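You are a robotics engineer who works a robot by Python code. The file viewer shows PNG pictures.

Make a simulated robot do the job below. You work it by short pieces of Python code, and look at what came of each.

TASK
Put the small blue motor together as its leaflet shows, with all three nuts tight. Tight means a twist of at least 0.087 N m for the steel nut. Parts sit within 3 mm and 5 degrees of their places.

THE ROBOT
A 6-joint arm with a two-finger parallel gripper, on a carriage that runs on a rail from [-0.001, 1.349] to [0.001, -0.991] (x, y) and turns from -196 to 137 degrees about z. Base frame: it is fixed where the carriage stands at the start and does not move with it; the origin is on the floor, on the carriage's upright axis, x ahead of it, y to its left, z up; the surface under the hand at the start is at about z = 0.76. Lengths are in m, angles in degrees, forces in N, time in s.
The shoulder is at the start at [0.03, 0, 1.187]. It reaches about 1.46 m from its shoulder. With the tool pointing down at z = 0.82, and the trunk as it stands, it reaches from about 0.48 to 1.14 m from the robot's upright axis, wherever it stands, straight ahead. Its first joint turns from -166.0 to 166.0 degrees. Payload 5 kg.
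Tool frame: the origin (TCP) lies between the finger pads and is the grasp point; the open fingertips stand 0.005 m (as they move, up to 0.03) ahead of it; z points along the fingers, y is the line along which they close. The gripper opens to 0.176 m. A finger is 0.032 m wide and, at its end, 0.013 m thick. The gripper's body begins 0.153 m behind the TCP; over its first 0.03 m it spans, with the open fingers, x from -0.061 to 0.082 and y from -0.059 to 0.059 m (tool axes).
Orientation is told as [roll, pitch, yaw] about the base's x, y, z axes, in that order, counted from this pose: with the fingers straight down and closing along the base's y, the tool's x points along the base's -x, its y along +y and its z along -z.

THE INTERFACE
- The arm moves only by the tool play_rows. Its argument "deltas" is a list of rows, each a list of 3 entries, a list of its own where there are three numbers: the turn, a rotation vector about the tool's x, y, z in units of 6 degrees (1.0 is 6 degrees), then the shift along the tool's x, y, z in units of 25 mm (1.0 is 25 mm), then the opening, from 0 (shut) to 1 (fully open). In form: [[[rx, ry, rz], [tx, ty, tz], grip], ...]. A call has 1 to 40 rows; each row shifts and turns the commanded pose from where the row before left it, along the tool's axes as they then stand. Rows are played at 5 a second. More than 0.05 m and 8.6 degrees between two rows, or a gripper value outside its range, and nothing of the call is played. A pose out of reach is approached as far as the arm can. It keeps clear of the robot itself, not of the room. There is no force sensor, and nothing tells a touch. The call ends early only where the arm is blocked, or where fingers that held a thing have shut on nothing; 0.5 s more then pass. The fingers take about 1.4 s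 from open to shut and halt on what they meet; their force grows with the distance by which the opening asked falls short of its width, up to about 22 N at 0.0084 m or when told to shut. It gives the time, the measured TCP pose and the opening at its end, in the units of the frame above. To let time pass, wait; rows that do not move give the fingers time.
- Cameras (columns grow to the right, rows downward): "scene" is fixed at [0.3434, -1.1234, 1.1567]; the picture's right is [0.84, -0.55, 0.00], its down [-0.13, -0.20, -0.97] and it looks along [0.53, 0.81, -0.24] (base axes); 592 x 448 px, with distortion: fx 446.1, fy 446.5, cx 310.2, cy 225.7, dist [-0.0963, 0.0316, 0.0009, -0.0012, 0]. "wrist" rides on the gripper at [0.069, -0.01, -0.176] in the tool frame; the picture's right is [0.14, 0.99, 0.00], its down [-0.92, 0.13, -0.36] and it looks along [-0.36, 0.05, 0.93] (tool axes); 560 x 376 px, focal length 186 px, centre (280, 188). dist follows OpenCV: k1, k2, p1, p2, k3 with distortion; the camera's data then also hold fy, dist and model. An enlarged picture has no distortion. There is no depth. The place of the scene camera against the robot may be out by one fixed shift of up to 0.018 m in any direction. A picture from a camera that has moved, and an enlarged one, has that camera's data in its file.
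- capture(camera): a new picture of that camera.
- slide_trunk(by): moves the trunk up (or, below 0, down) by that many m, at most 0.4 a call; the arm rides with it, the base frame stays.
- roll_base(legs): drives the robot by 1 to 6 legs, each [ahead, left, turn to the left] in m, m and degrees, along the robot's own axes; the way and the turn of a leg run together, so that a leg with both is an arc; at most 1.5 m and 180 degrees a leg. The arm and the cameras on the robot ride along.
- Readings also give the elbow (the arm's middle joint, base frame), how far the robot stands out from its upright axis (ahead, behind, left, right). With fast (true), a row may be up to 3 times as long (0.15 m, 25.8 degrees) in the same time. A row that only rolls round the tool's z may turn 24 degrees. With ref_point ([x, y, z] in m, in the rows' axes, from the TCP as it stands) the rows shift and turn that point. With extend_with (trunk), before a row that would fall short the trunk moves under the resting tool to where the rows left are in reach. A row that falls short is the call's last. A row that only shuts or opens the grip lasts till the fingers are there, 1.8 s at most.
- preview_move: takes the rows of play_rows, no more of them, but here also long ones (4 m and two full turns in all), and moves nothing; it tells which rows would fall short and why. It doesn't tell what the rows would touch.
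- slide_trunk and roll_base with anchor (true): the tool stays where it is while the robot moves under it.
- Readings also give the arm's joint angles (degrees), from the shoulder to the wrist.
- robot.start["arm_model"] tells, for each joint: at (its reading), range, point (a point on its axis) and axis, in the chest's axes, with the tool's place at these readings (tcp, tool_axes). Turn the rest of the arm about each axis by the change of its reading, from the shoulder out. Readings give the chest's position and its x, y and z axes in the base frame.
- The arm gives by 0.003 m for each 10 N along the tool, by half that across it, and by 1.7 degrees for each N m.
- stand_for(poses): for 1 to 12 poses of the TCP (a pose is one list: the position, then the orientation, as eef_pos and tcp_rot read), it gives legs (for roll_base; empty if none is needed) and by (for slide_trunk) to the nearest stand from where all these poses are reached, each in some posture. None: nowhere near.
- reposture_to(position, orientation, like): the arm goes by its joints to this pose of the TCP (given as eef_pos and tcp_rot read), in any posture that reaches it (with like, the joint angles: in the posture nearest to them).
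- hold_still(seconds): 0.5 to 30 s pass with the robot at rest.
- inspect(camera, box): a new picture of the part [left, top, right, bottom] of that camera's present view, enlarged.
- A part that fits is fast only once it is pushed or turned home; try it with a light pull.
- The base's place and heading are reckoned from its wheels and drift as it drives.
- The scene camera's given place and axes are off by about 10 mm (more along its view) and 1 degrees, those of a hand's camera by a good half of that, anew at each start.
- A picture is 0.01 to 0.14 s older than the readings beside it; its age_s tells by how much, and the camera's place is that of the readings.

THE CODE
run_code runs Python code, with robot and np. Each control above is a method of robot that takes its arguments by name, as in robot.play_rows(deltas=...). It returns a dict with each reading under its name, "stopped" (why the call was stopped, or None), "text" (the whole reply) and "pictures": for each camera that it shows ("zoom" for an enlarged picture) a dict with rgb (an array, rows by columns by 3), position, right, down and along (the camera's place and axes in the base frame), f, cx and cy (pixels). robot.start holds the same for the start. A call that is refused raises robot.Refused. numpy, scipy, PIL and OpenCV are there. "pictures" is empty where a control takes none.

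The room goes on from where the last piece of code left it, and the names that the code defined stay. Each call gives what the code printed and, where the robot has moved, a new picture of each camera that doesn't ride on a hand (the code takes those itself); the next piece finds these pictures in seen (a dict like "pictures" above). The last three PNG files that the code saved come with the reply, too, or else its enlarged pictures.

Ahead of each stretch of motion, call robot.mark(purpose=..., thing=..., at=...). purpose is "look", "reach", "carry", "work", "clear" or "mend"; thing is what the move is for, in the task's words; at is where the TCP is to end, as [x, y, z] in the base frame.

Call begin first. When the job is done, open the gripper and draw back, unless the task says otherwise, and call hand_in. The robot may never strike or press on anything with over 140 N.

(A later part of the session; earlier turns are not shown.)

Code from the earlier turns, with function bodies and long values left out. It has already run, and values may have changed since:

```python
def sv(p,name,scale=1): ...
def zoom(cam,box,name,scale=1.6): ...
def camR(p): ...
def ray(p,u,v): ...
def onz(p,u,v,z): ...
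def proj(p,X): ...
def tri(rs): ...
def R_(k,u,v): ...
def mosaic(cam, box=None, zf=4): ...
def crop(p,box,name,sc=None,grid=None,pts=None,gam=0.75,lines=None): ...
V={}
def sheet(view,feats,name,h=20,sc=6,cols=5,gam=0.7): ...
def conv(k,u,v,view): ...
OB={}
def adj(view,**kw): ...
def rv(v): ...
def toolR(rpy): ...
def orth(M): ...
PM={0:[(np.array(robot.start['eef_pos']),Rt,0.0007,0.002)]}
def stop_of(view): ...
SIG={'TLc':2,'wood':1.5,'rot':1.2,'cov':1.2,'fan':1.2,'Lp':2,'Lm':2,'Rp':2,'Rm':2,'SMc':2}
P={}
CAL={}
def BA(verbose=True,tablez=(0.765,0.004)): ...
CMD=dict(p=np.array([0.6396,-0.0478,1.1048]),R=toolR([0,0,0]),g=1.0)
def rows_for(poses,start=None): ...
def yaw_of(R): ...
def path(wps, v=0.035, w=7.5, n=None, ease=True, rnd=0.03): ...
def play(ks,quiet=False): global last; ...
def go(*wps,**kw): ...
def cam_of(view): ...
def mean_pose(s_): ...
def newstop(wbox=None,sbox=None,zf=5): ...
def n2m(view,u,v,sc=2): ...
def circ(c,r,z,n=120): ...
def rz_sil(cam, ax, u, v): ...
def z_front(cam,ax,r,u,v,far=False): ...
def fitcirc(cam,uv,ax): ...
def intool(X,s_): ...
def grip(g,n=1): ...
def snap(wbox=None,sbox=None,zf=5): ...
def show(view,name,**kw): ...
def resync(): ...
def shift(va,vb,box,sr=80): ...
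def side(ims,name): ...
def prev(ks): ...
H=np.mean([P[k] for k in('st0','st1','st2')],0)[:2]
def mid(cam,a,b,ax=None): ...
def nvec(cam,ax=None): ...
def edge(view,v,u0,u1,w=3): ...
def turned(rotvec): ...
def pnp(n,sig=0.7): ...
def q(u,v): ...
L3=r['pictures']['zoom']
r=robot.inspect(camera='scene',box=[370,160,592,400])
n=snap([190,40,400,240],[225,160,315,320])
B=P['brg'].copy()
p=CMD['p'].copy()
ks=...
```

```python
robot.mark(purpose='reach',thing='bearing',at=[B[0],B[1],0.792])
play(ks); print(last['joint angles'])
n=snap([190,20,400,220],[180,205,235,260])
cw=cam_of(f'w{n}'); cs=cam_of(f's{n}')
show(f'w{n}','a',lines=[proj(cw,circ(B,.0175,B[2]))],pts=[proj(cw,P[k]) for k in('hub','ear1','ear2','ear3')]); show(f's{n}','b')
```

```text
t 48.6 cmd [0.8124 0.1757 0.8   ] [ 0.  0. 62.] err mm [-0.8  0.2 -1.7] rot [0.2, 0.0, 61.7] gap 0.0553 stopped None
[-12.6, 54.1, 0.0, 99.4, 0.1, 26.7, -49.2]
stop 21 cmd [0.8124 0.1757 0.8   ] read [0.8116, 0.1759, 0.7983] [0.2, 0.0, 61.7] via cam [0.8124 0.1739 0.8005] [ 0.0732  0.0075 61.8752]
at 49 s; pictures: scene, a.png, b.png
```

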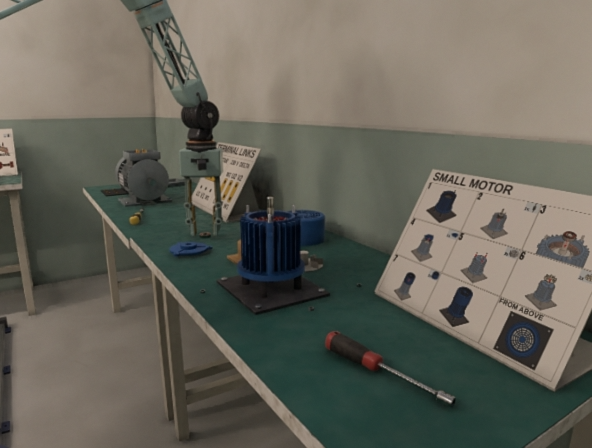

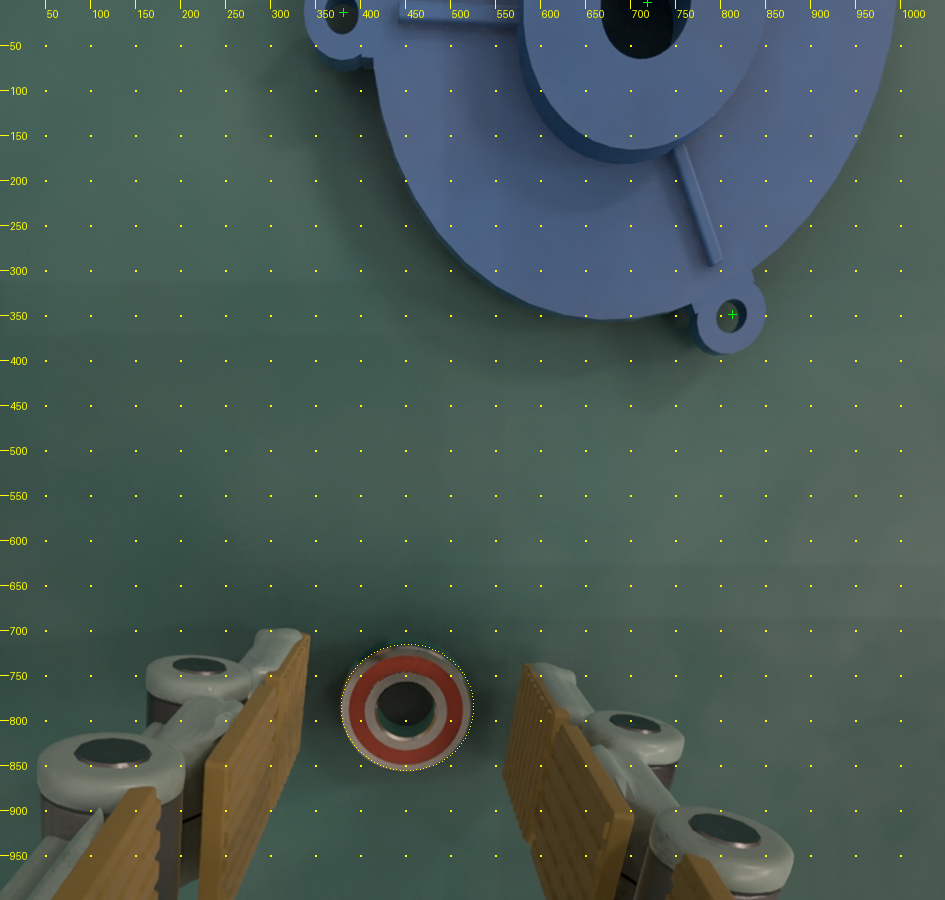

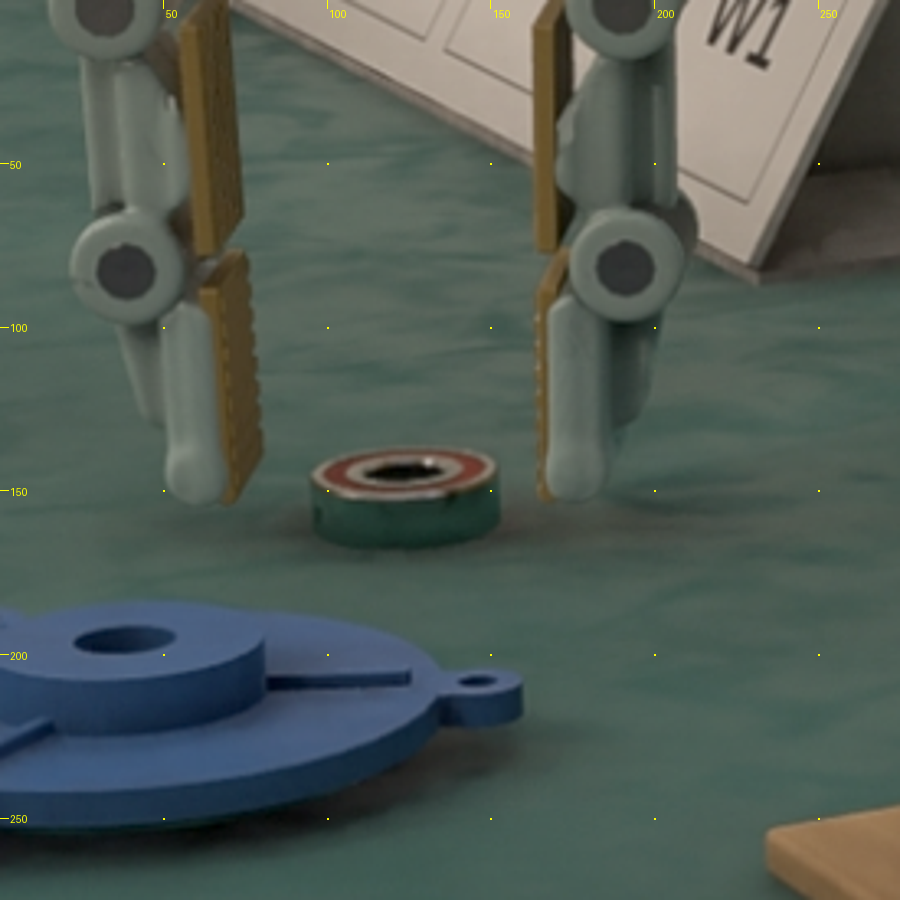

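```python
OB['w21']=dict(ear3=(812,351),brg=(450.5,788),hR21=(706,802),hL21=(222,738.5)); OB['s21']=dict(hR21=(38.7,83),hL21=(191,82))
sheet('w21',OB['w21'],'c',h=45,sc=3)
go((CMD['p']+[0,0,-0.007],None,0.045),n=2)
grip(0,2)
n1=snap([230,130,340,205],[180,205,235,260])
robot.mark(purpose='carry',thing='bearing',at=[H[0],H[1],0.953])
go(([B[0],B[1]-0.02,0.90],62,0),([H[0],H[1]+0.10,1.025],62,0),([H[0],H[1],1.025],62,0),([H[0],H[1],1.006],62,0),rnd=0.06)
n=snap([190,90,380,250],[230,150,315,230])
show(f'w{n}','a'); show(f's{n}','b')
```

```text
t 49.4 cmd [0.8124 0.1757 0.793 ] [ 0.  0. 62.] err mm [ 0.8 -1.5 -1.1] rot [0.2, 0.0, 61.7] gap 0.045 stopped None
t 50.1 cmd [0.8124 0.1757 0.793 ] [ 0.  0. 62.] err mm [ 0.8 -1.6 -0.9] rot [0.2, 0.0, 61.7] gap 0.0349 stopped None
stop 22 cmd [0.8124 0.1757 0.793 ] read [0.8132, 0.1741, 0.7921] [0.2, 0.0, 61.7] via cam [0.8129 0.1746 0.7937] [ 0.0635  0.0969 61.9051]
t 54.6 cmd [ 0.7898 -0.3005  1.006 ] [ 0.  0. 62.] err mm [ 0.6  0.3 -1.2] rot [0.2, 0.1, 61.8] gap 0.0349 stopped None
stop 23 cmd [ 0.7898 -0.3005  1.006 ] read [0.7904, -0.3002, 1.0048] [0.2, 0.1, 61.8] via cam [ 0.7905 -0.3011  1.0069] [ 0.0353  0.2078 61.799 ]
at 55 s; pictures: scene, c.png, a.png, b.png
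```

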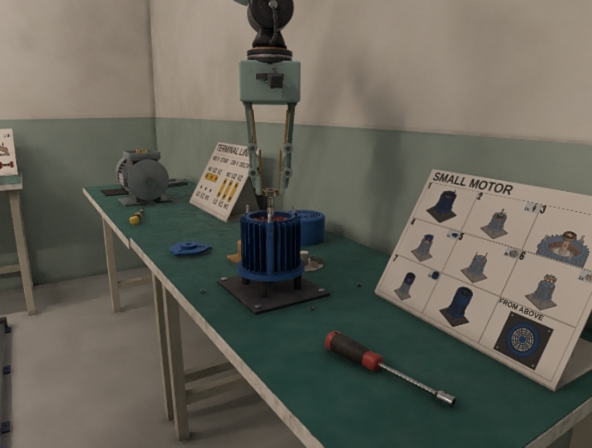

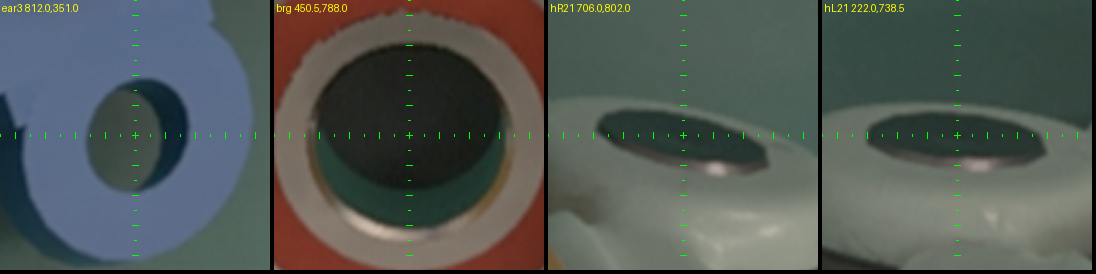

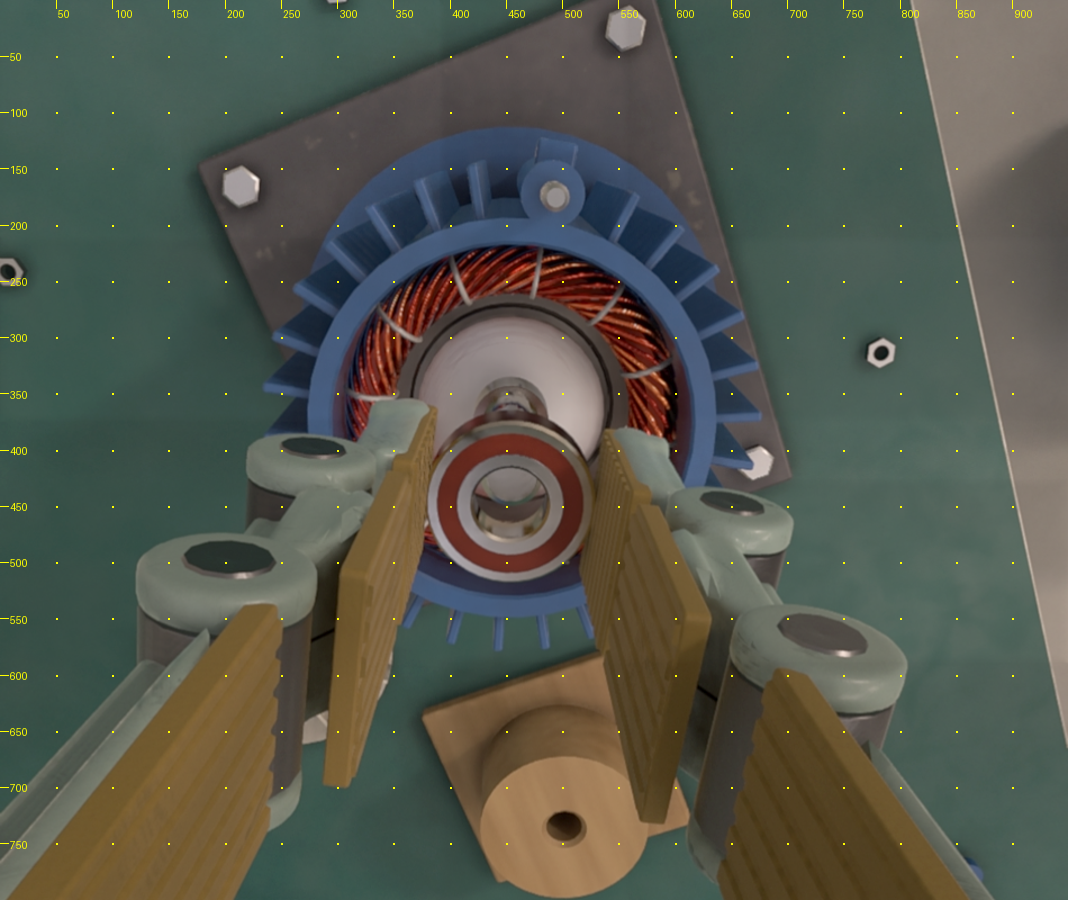

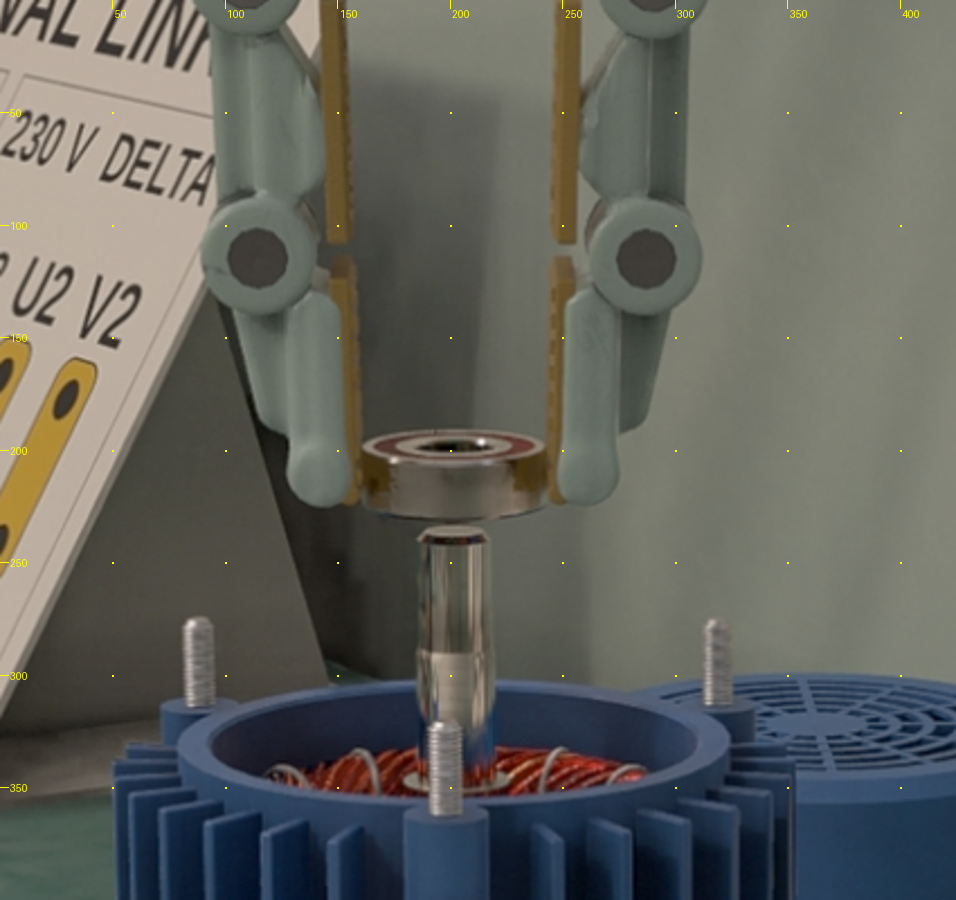

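```python
PM.pop(22,None); adj('w21',ear3=(.7,-.2),brg=(-.2,2))
c=cam_of('w23')
OB['w23']={k:tuple(proj(c,P[k])) for k in ['st2','nut1','bB','bD']}
OB['w23'].update(hR23=(651,446.5),hL23=(279,397.5),b23=(454,447.5)); OB['s23']=dict(hR23=(114.4,114.6),hL23=(287.3,114.8),b23=(201.6,198))
sheet('w23',OB['w23'],'a',h=40,sc=3.5,cols=4); crop(V['w23'],[370,330,540,530],'b',grid=10,gam=.6); crop(V['s23'],[150,180,255,260],'c',grid=10)
```

```text
at 55 s; pictures: a.png, b.png, c.png
```

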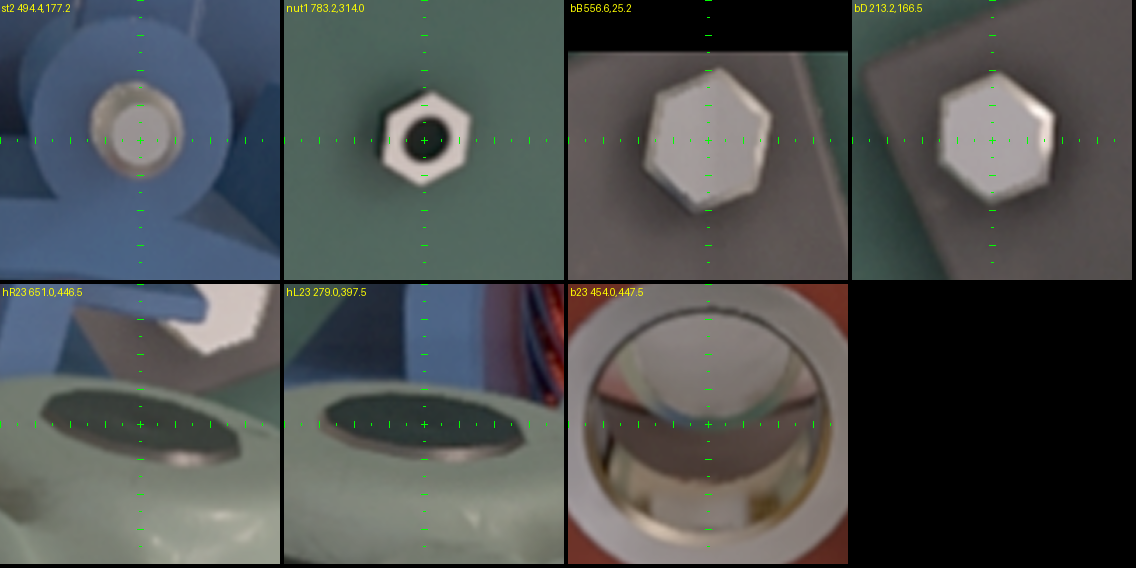

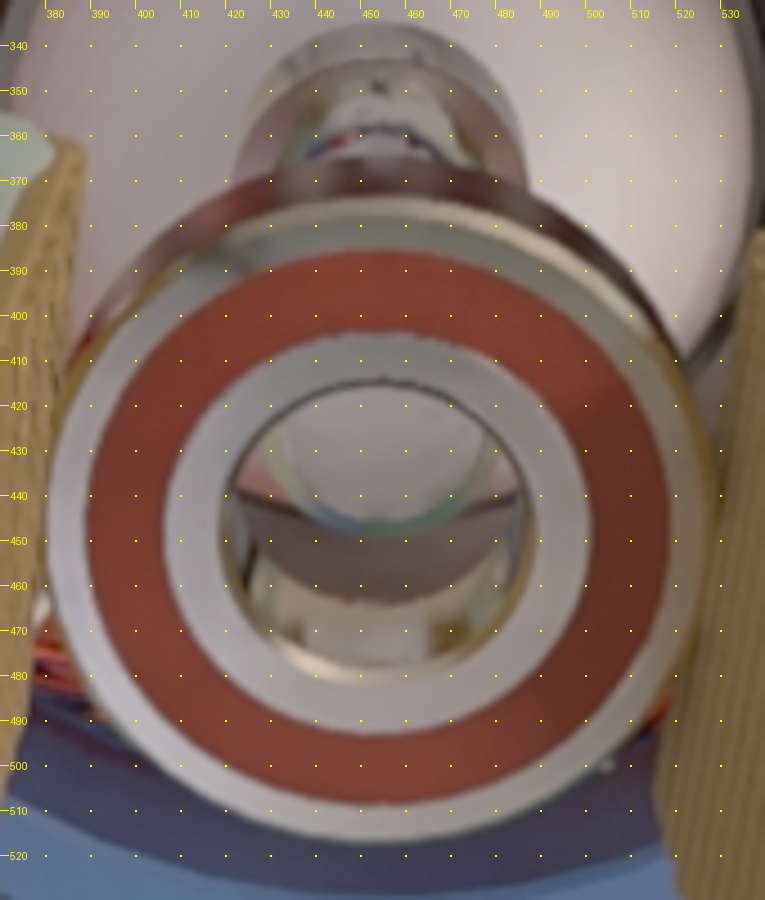

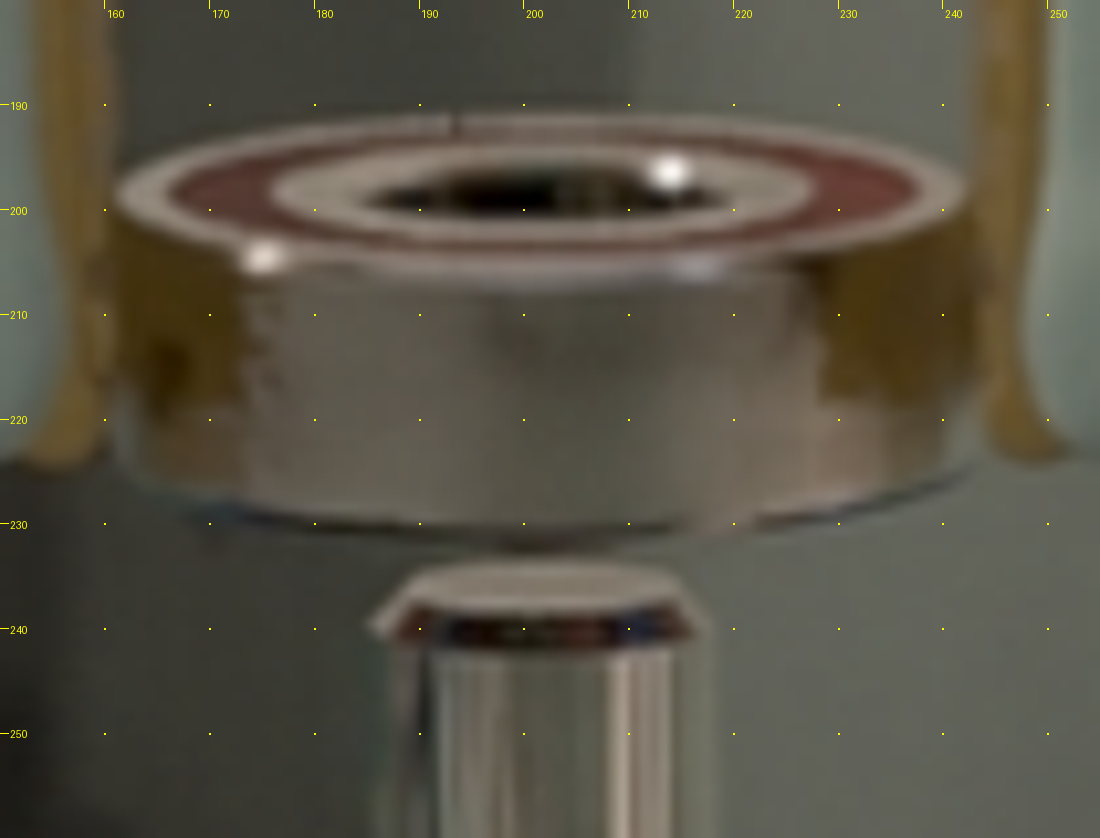

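```python
adj('w23',st2=(-.3,-2),nut1=(.6,-.4),bB=(.3,-.6),bD=(.5,-.5),hR23=(.2,0),hL23=(.3,-.3),b23=(-.2,.8))
OB['w23']['shaft']=(454,422.7); OB['s23']['shaft']=(201.7,236); OB['s23']['b23']=(201.7,198.2); SIG['shaft']=1.2
BA(False,tablez=(0.765,0.006))
H=np.mean([P[k] for k in('st0','st1','st2')],0)[:2]; print(H,P['st0'],P['nut1'],CAL['TM'],CAL['pose'][23][0],yaw_of(CAL['pose'][23][1]))
print(P['b23'],P['shaft'],intool(P['b23'],23))
```

```text
[ 0.7899 -0.3006] [ 0.8478 -0.3009  0.945 ] [ 0.6527 -0.2388  0.7646] [ 0.0675 -0.0097 -0.1827] [ 0.7903 -0.3001  1.0055] [ 0.091   0.1192 61.8283]
[ 0.7907 -0.2997  0.9839] [ 0.7901 -0.3009  0.968 ] [-0.0006 -0.0002  0.0216]
at 55 s; pictures: none, as the robot has not moved
```

```python
p=CMD['p']+[-0.0006,-0.0011,0]
go((p+[0,0,-0.002],None,0),(p+[0,0,-0.0535],None,0),v=0.006,rnd=0.002)
print(last['chest axes'])
n=snap([220,120,350,220],[230,170,315,240])
print('in hand',intool(P['b23'],23))
cs=cam_of(f's{n}')
show(f'w{n}','a'); show(f's{n}','b',lines=[proj(cs,circ(H,.0175,.9315,60))])
```

```text
t 57.1 cmd [ 0.7892 -0.3016  0.9525] [ 0.  0. 62.] err mm [ 0.7  0.4 -0.5] rot [0.2, -0.1, 61.7] gap 0.0349 stopped None
[[1.0, 0.0, 0.0], [0.0, 1.0, 0.0], [0.0, 0.0, 1.0]]
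stop 24 cmd [ 0.7892 -0.3016  0.9525] read [0.7899, -0.3012, 0.952] [0.2, -0.1, 61.7] via cam [ 0.7894 -0.3038  0.9538] [ 0.1079  0.0923 61.8611]
in hand [-0.0006 -0.0002  0.0216]
at 57 s; pictures: scene, a.png, b.png
```

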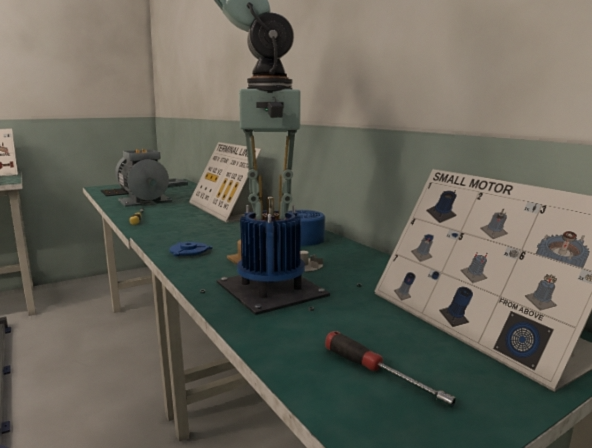

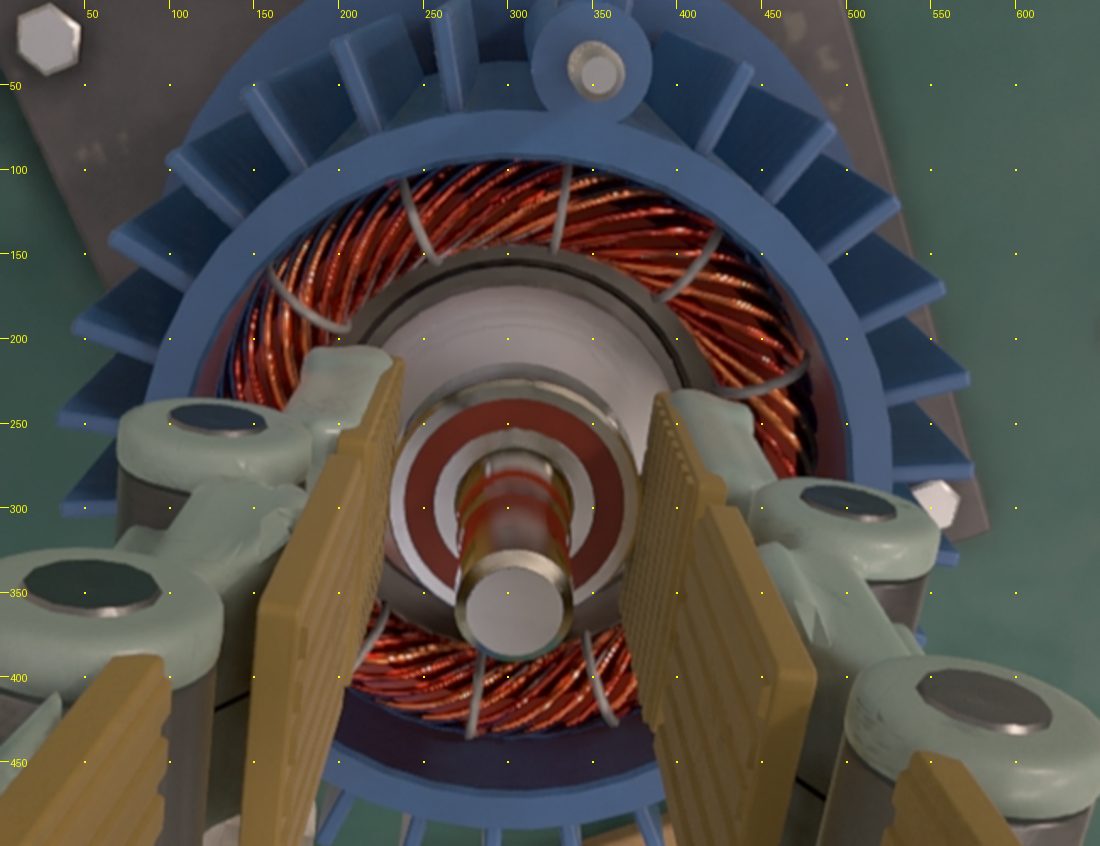

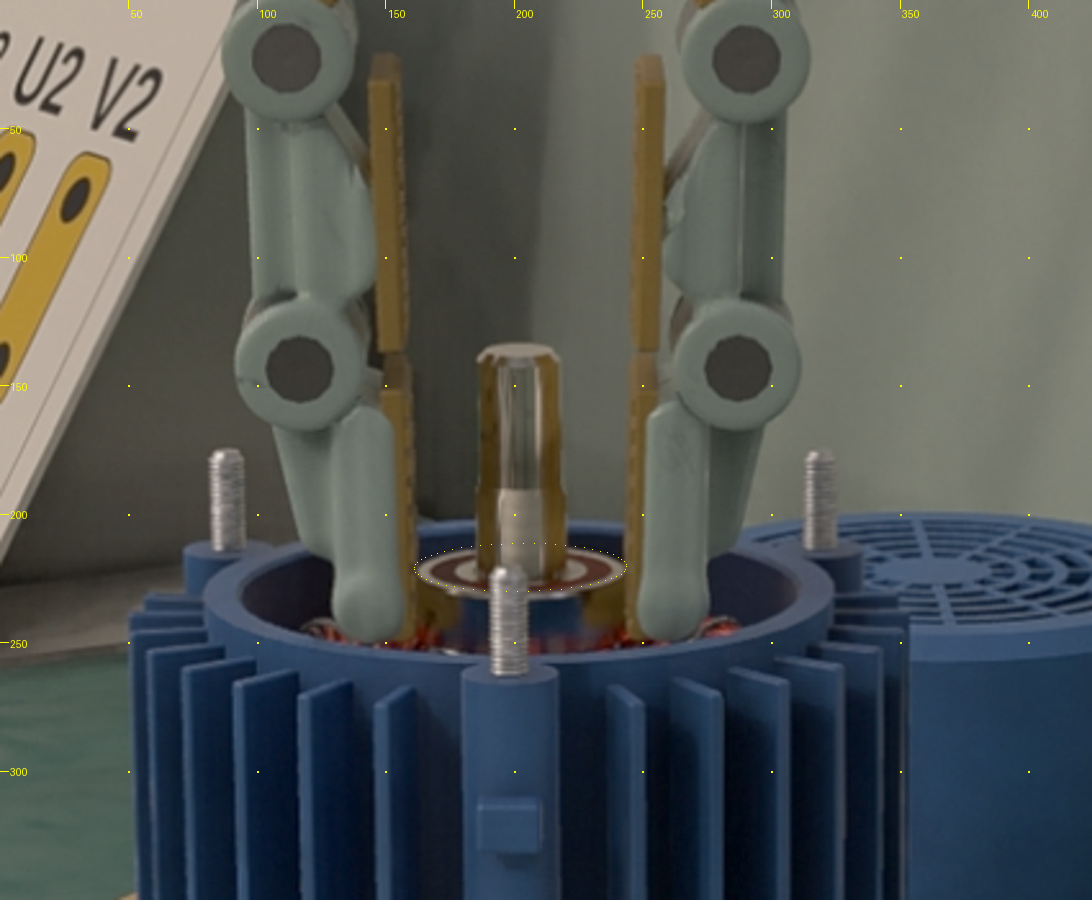

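```python
robot.mark(purpose='work',thing='bearing',at=(CMD['p']+[0,0,-0.005]).tolist())
go((CMD['p']+[0,0,-0.005],None,0),n=4); print(last['chest axes'])
n1=snap([220,120,350,220],[230,170,315,240])
print('finger',shift('s24',f's{n1}',[100,125,135,160],20),'bearing',shift('s24',f's{n1}',[164,213,186,232],20),'in hand',shift('w24',f'w{n1}',[250,230,360,262],20))
go((CMD['p']+[0,0,0.008],None,0),n=4); print(last['chest axes'])
n2=snap([220,120,350,220],[230,170,315,240])
print('finger',shift('s24',f's{n2}',[100,125,135,160],20),'bearing',shift('s24',f's{n2}',[164,213,186,232],20),'shaft',shift('s24',f's{n2}',[180,125,225,150],20),'in hand',shift('w24',f'w{n2}',[250,230,360,262],20))
side([crop(V[f's{k}'],[140,120,270,270],None,grid=10,sc=3.4) for k in(24,n1,n2)],'a')
```

```text
t 58.1 cmd [ 0.7892 -0.3016  0.9475] [ 0.  0. 62.] err mm [0.4 0.4 4.2] rot [0.1, -0.1, 61.8] gap 0.0349 stopped None
[[1.0, 0.0002, 0.0002], [-0.0002, 1.0, -0.0002], [-0.0002, 0.0002, 1.0]]
stop 25 cmd [ 0.7892 -0.3016  0.9475] read [0.7896, -0.3012, 0.9517] [0.1, -0.1, 61.8] via cam [ 0.7894 -0.3028  0.9518] [ 0.0902 -0.0247 61.8663]
finger [-0.4106  2.7159  0.9852] bearing [-0.0414 -0.0153  0.9983] in hand [0.3076 1.5125 0.982 ]
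t 59.1 cmd [ 0.7892 -0.3016  0.9555] [ 0.  0. 62.] err mm [ 1.5 -1.1 -1. ] rot [0.1, -0.1, 61.7] gap 0.0349 stopped None
[[1.0, -0.0001, -0.0001], [0.0001, 1.0, 0.0], [0.0001, 0.0, 1.0]]
stop 26 cmd [ 0.7892 -0.3016  0.9555] read [0.7907, -0.3027, 0.9545] [0.1, -0.1, 61.7] via cam [ 0.7893 -0.3021  0.9568] [ 0.0715  0.1048 61.8848]
finger [-0.5919 -7.0169  0.9896] bearing [-0.2212 -9.5362  0.8255] shaft [-0.0315  0.01    0.991 ] in hand [0.2023 1.5975 0.9786]
at 59 s; pictures: scene, a.png
```

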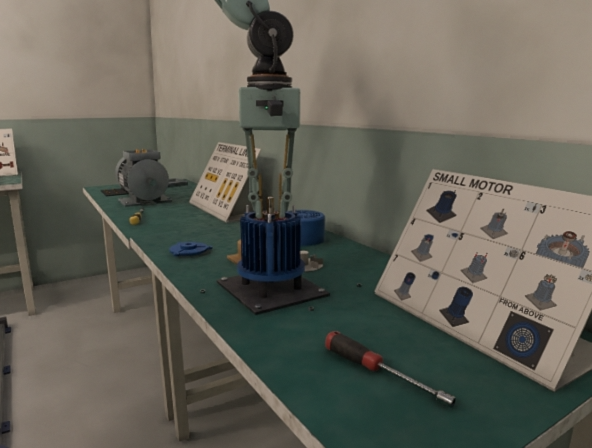

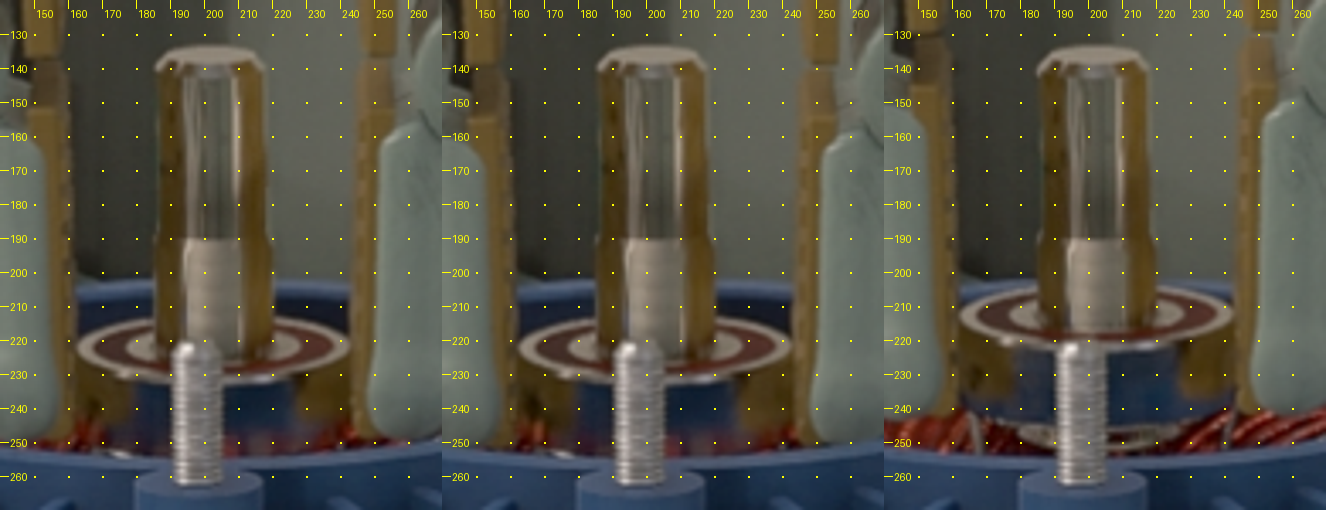

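```python
p=CMD['p'].copy()
go(([p[0],p[1],0.979],None,0),v=0.012)
go(([p[0],p[1],0.9485],None,0),v=0.005); print(last['chest axes'])
n1=snap([220,120,350,220],[230,170,315,240])
print('finger',shift('s24',f's{n1}',[100,125,135,160],20),'bearing',shift('s24',f's{n1}',[164,213,186,232],20),'in hand',shift('w24',f'w{n1}',[250,230,360,262],20))
go(([p[0],p[1],0.9528],None,0),n=3); print(last['chest axes'])
n2=snap([220,120,350,220],[230,170,315,240])
print('finger',shift('s24',f's{n2}',[100,125,135,160],20),'bearing',shift('s24',f's{n2}',[164,213,186,232],20),'shaft',shift('s24',f's{n2}',[180,125,225,150],20),'in hand',shift('w24',f'w{n2}',[250,230,360,262],20))
side([crop(V[f's{k}'],[140,120,270,270],None,grid=10,sc=3.4) for k in(24,n1,n2)],'a')
```

```text
t 60.3 cmd [ 0.7892 -0.3016  0.979 ] [ 0.  0. 62.] err mm [ 1.1  1.6 -0.7] rot [0.2, 0.0, 61.7] gap 0.0349 stopped None
t 62.3 cmd [ 0.7892 -0.3016  0.9485] [ 0.  0. 62.] err mm [ 0.5 -0.2  2.2] rot [0.2, -0.1, 61.7] gap 0.0349 stopped None
[[1.0, -0.0002, 0.0003], [0.0002, 1.0, 0.0], [-0.0003, 0.0, 1.0]]
stop 27 cmd [ 0.7892 -0.3016  0.9485] read [0.7897, -0.3018, 0.9507] [0.2, -0.1, 61.7] via cam [ 0.7882 -0.3026  0.9532] [ 0.113   0.1235 61.8497]
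finger [-0.1793  2.9751  0.9962] bearing [-0.1148 -0.0214  0.9976] in hand [0.229  1.6226 0.9859]
t 63.3 cmd [ 0.7892 -0.3016  0.9528] [ 0.  0. 62.] err mm [ 1.4  0.6 -1.1] rot [0.2, 0.0, 61.7] gap 0.0349 stopped None
[[1.0, 0.0001, 0.0], [-0.0001, 1.0, 0.0], [0.0, 0.0, 1.0]]
stop 28 cmd [ 0.7892 -0.3016  0.9528] read [0.7906, -0.301, 0.9517] [0.2, 0.0, 61.7] via cam [ 0.7883 -0.3029  0.9536] [ 0.2834  0.0622 61.7732]
finger [-0.0782  0.6369  0.9901] bearing [-0.1354 -2.188   0.9816] shaft [-0.0343  0.0166  0.9962] in hand [0.2709 1.5524 0.9813]
at 63 s; pictures: scene, a.png
```

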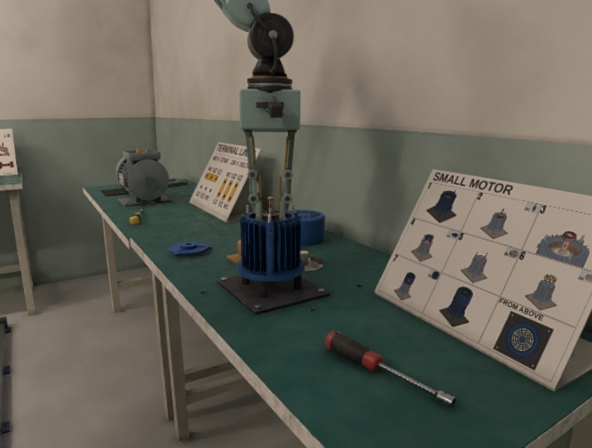

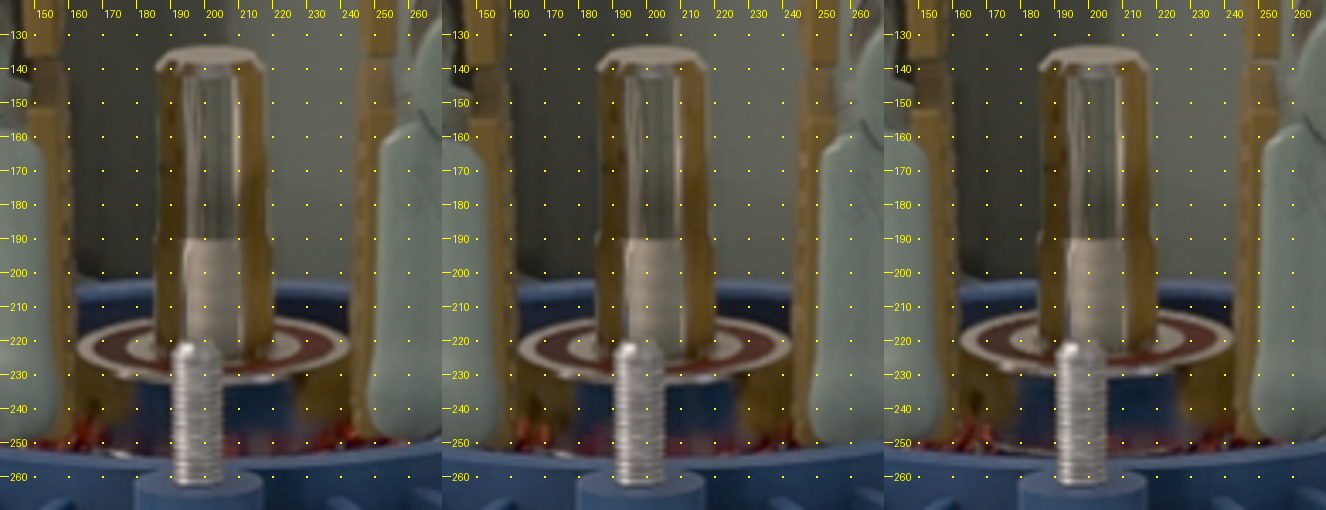

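```python
for k in (24,25,26,27,28): PM.pop(k,None)
go(([p[0],p[1],0.9512],None,0.041),n=1)
go(([p[0],p[1],0.9645],None,0.041),n=2)
grip(0.018)
go(([p[0],p[1],0.951],None,0.018),n=5); print(last['chest axes'])
n1=snap(None,[230,170,315,240]); PM.pop(n1)
print('bearing',shift('s24',f's{n1}',[175,226,226,236],8))
side([crop(V[f's{k}'],[120,120,290,270],None,grid=10,sc=3.4) for k in(24,n1)],'a')
E=[P[k] for k in('ear1','ear2','ear3')]; SC=np.mean(E,0); print(SC,P['hub'],[np.degrees(np.arctan2(*(e-SC)[[1,0]])) for e in E],[np.linalg.norm(e-SC) for e in E])
S=[P[k] for k in('st0','st1','st2')]; print([np.degrees(np.arctan2(*(e[:2]-H)[[1,0]])) for e in S],[np.linalg.norm(e[:2]-H) for e in S])
cs=cam_of('s0')
crop(V['s0'],[330,1195,570,1295],'b',grid=10,sc=5)
```

```text
t 64.0 cmd [ 0.7892 -0.3016  0.9512] [ 0.  0. 62.] err mm [0.9 1.  0.6] rot [0.2, 0.0, 61.7] gap 0.0412 stopped None
t 64.9 cmd [ 0.7892 -0.3016  0.9645] [ 0.  0. 62.] err mm [ 0.4  0.5 -0.9] rot [0.2, 0.0, 61.7] gap 0.0412 stopped None
t 65.4 cmd [ 0.7892 -0.3016  0.9645] [ 0.  0. 62.] err mm [ 0.2  0.4 -0.8] rot [0.2, 0.0, 61.7] gap 0.018 stopped None
t 66.6 cmd [ 0.7892 -0.3016  0.951 ] [ 0.  0. 62.] err mm [-0.1  0.1  9.4] rot [0.0, 0.0, 61.6] gap 0.018 stopped None
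[[1.0, 0.0, 0.0009], [0.0, 1.0, -0.0003], [-0.0009, 0.0003, 1.0]]
stop 29 cmd [ 0.7892 -0.3016  0.951 ] read [0.7891, -0.3015, 0.9604] [0.0, 0.0, 61.6] via cam [ 0.7898 -0.3027  0.9607] [-0.0792  0.0324 61.8125]
bearing [-0.0452  0.1955  0.9464]
[0.72   0.0566 0.7729] [0.72   0.0566 0.7829] [np.float64(-142.8024742255329), np.float64(-22.66500938479009), np.float64(97.26025972408286)] [np.float64(0.05813058154638923), np.float64(0.05812357406028546), np.float64(0.05800626102592251)]
[np.float64(-0.3071552047502836), np.float64(119.9261561438251), np.float64(-119.9401543483339)] [np.float64(0.05793834121023949), np.float64(0.05823001817730086), np.float64(0.057879778092619016)]
at 67 s; pictures: scene, a.png, b.png
```

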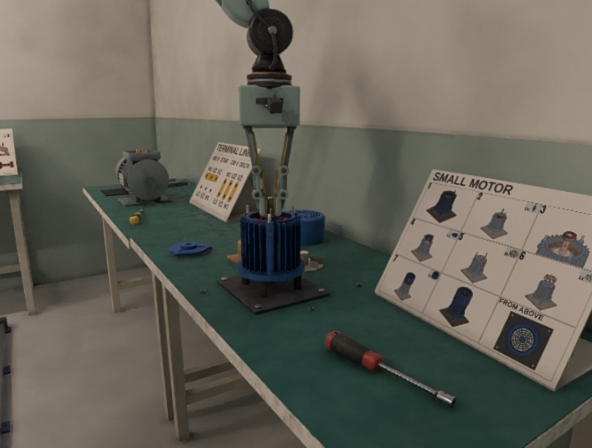

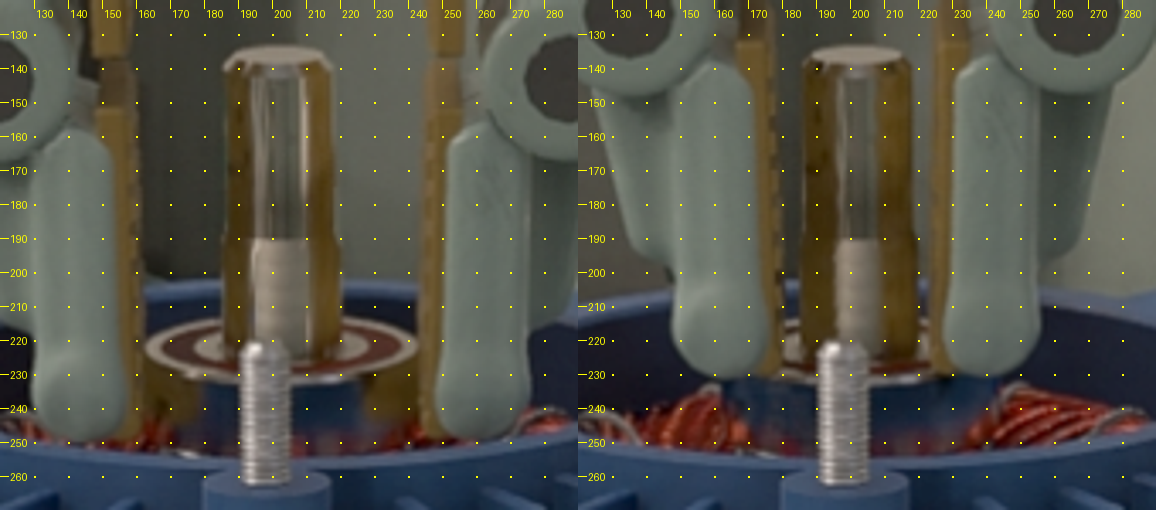

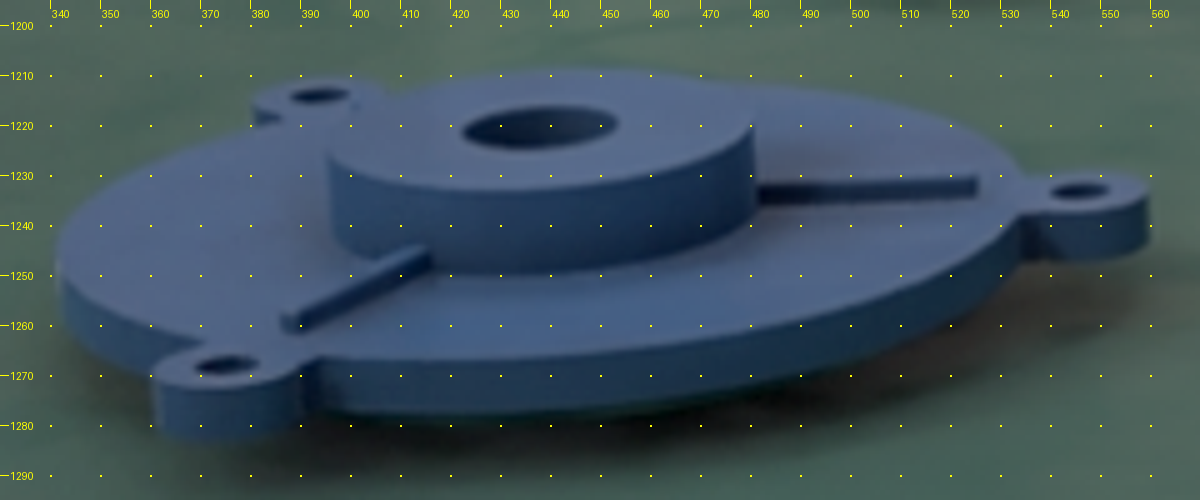

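```python
robot.mark(purpose='reach',thing='end shield',at=[SC[0],SC[1],0.806])
go(([p[0],p[1],1.025],62,0.03),([SC[0]+0.01,SC[1]-0.06,0.93],40,0.066),([SC[0],SC[1],0.85],37.35,0.066),([SC[0],SC[1],0.8075],37.35,0.066),rnd=0.025)
n=snap([170,60,400,260],[160,210,225,270])
cw=cam_of(f'w{n}'); cs=cam_of(f's{n}')
show(f'w{n}','a',pts=[proj(cw,P[k]) for k in('hub','ear1','ear2','ear3')],grid=100); show(f's{n}','b')
```

```text
t 70.7 cmd [0.72   0.0566 0.8075] [ 0.    0.   37.35] err mm [ 0.3 -0.3 -1.7] rot [0.2, -0.1, 37.5] gap 0.0662 stopped None
stop 30 cmd [0.72   0.0566 0.8075] read [0.7203, 0.0563, 0.8058] [0.2, -0.1, 37.5] via cam [0.7187 0.0559 0.8082] [ 0.069   0.0365 37.5406]
at 71 s; pictures: scene, a.png, b.png
```

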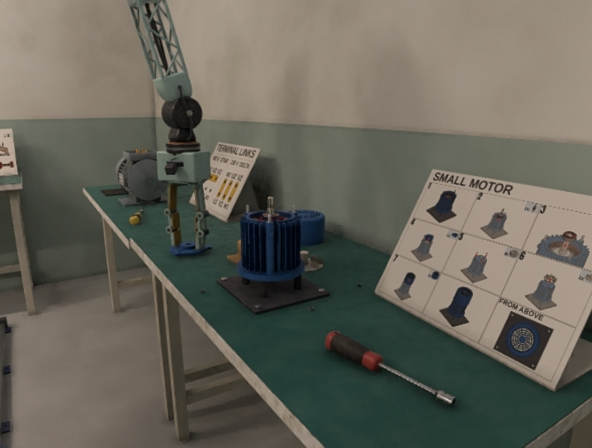

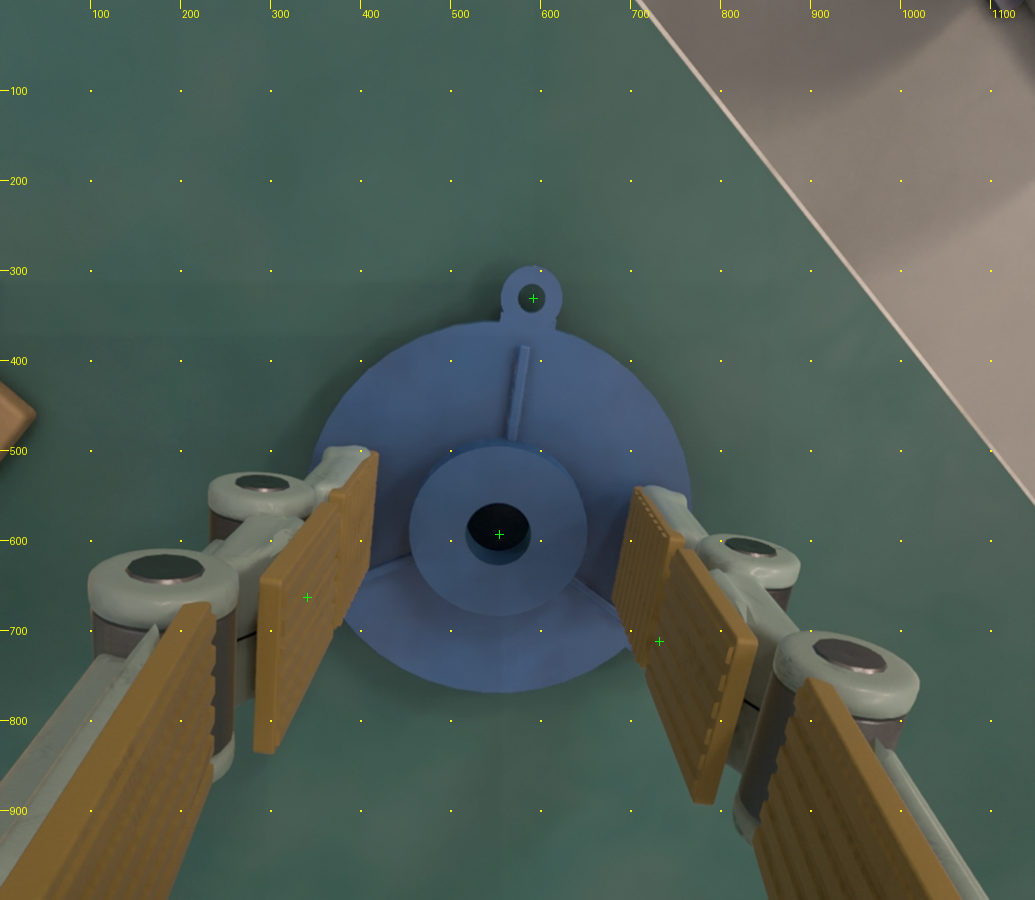

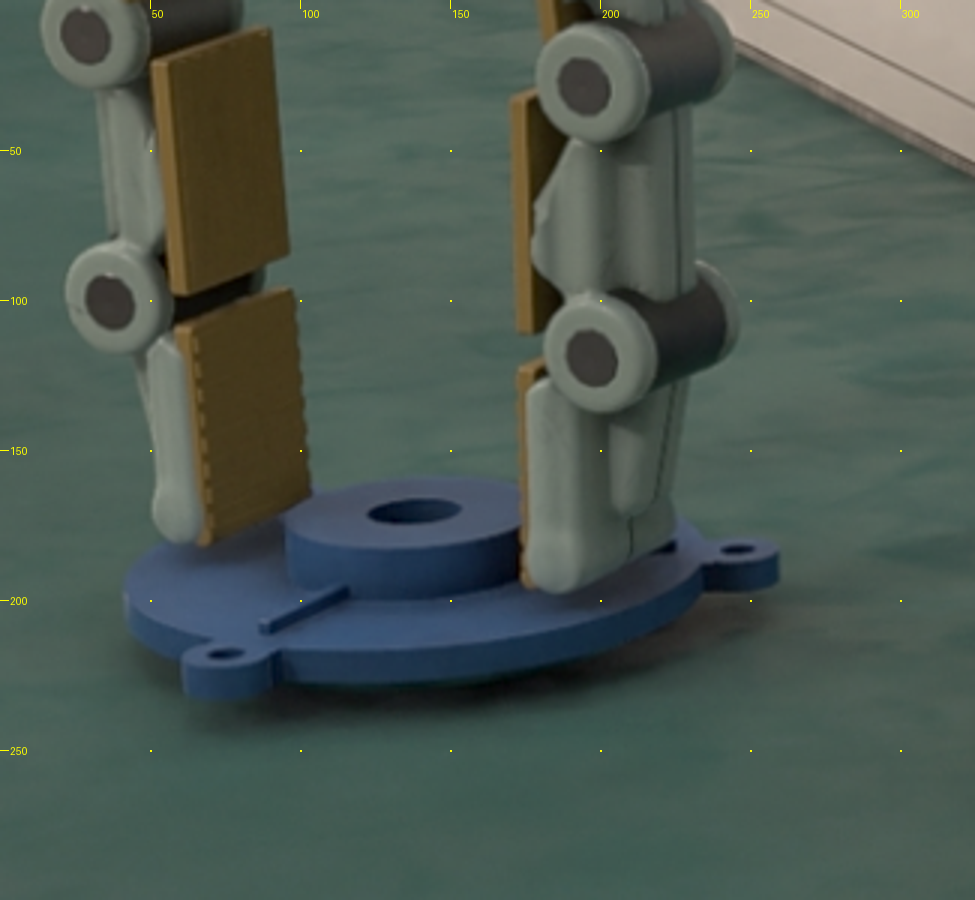

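```python
for a,b in [((70.5,182),(707,539)),((173,195),(421,500))]:
    X,e=tri([ray(cs,*a),ray(cw,*b)]); print(X,intool(X,30),e)
print(intool(P['hub'],30))
go((CMD['p']+[0,0,-0.0008],None,0),n=1); grip(0,1)
n1=snap([220,110,350,200],[160,200,225,270])
robot.mark(purpose='carry',thing='end shield',at=[H[0],H[1],0.967])
go((CMD['p']+[0,0,0.010],None,0),n=4); print(last['chest axes'])
n2=snap([220,110,350,200],[160,200,225,270])
print('in hand',shift(f'w{n1}',f'w{n2}',[295,35,385,130],20),shift(f'w{n1}',f'w{n2}',[255,300,350,390],20))
print('finger',shift(f's{n1}',f's{n2}',[165,150,200,190],30),'shield',shift(f's{n1}',f's{n2}',[55,245,150,285],30))
side([crop(V[f's{k}'],[0,100,300,330],None,grid=50,sc=2) for k in(n1,n2)],'a')
```

```text
[0.6869 0.0733 0.7771] [0.016  0.0336 0.0296] [np.float64(0.0003118761379272871), np.float64(0.0003118761379272589)]
[0.7271 0.0199 0.7775] [ 0.0166 -0.0333  0.029 ] [np.float64(0.00016867069840741393), np.float64(0.00016867069840752097)]
[-0.0001  0.0001  0.0237]
t 71.8 cmd [0.72   0.0566 0.8067] [ 0.    0.   37.35] err mm [ 0.2 -0.3 -0.9] rot [0.1, -0.1, 37.3] gap 0.045 stopped None
t 72.1 cmd [0.72   0.0566 0.8067] [ 0.    0.   37.35] err mm [ 0.2 -0.3 -0.9] rot [0.1, -0.1, 37.3] gap 0.045 stopped None
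stop 31 cmd [0.72   0.0566 0.8067] read [0.7202, 0.0563, 0.8058] [0.1, -0.1, 37.3] via cam [0.7186 0.056  0.8082] [ 0.0725 -0.0575 37.47  ]
t 73.4 cmd [0.72   0.0566 0.8167] [ 0.    0.   37.35] err mm [ 0.3  0.7 -2.8] rot [0.1, -0.1, 37.3] gap 0.045 stopped None
[[1.0, 0.0, -0.0001], [0.0, 1.0, 0.0], [0.0001, 0.0, 1.0]]
stop 32 cmd [0.72   0.0566 0.8167] read [0.7203, 0.0573, 0.8139] [0.1, -0.1, 37.3] via cam [0.7187 0.0558 0.8162] [ 0.0548 -0.0004 37.5356]
in hand [0.039  0.0375 0.9546] [-0.0043 -0.0739  0.9976]
finger [ -0.0987 -15.1603   0.9932] shield [ -0.4365 -15.1116   0.9803]
at 73 s; pictures: scene, a.png
```

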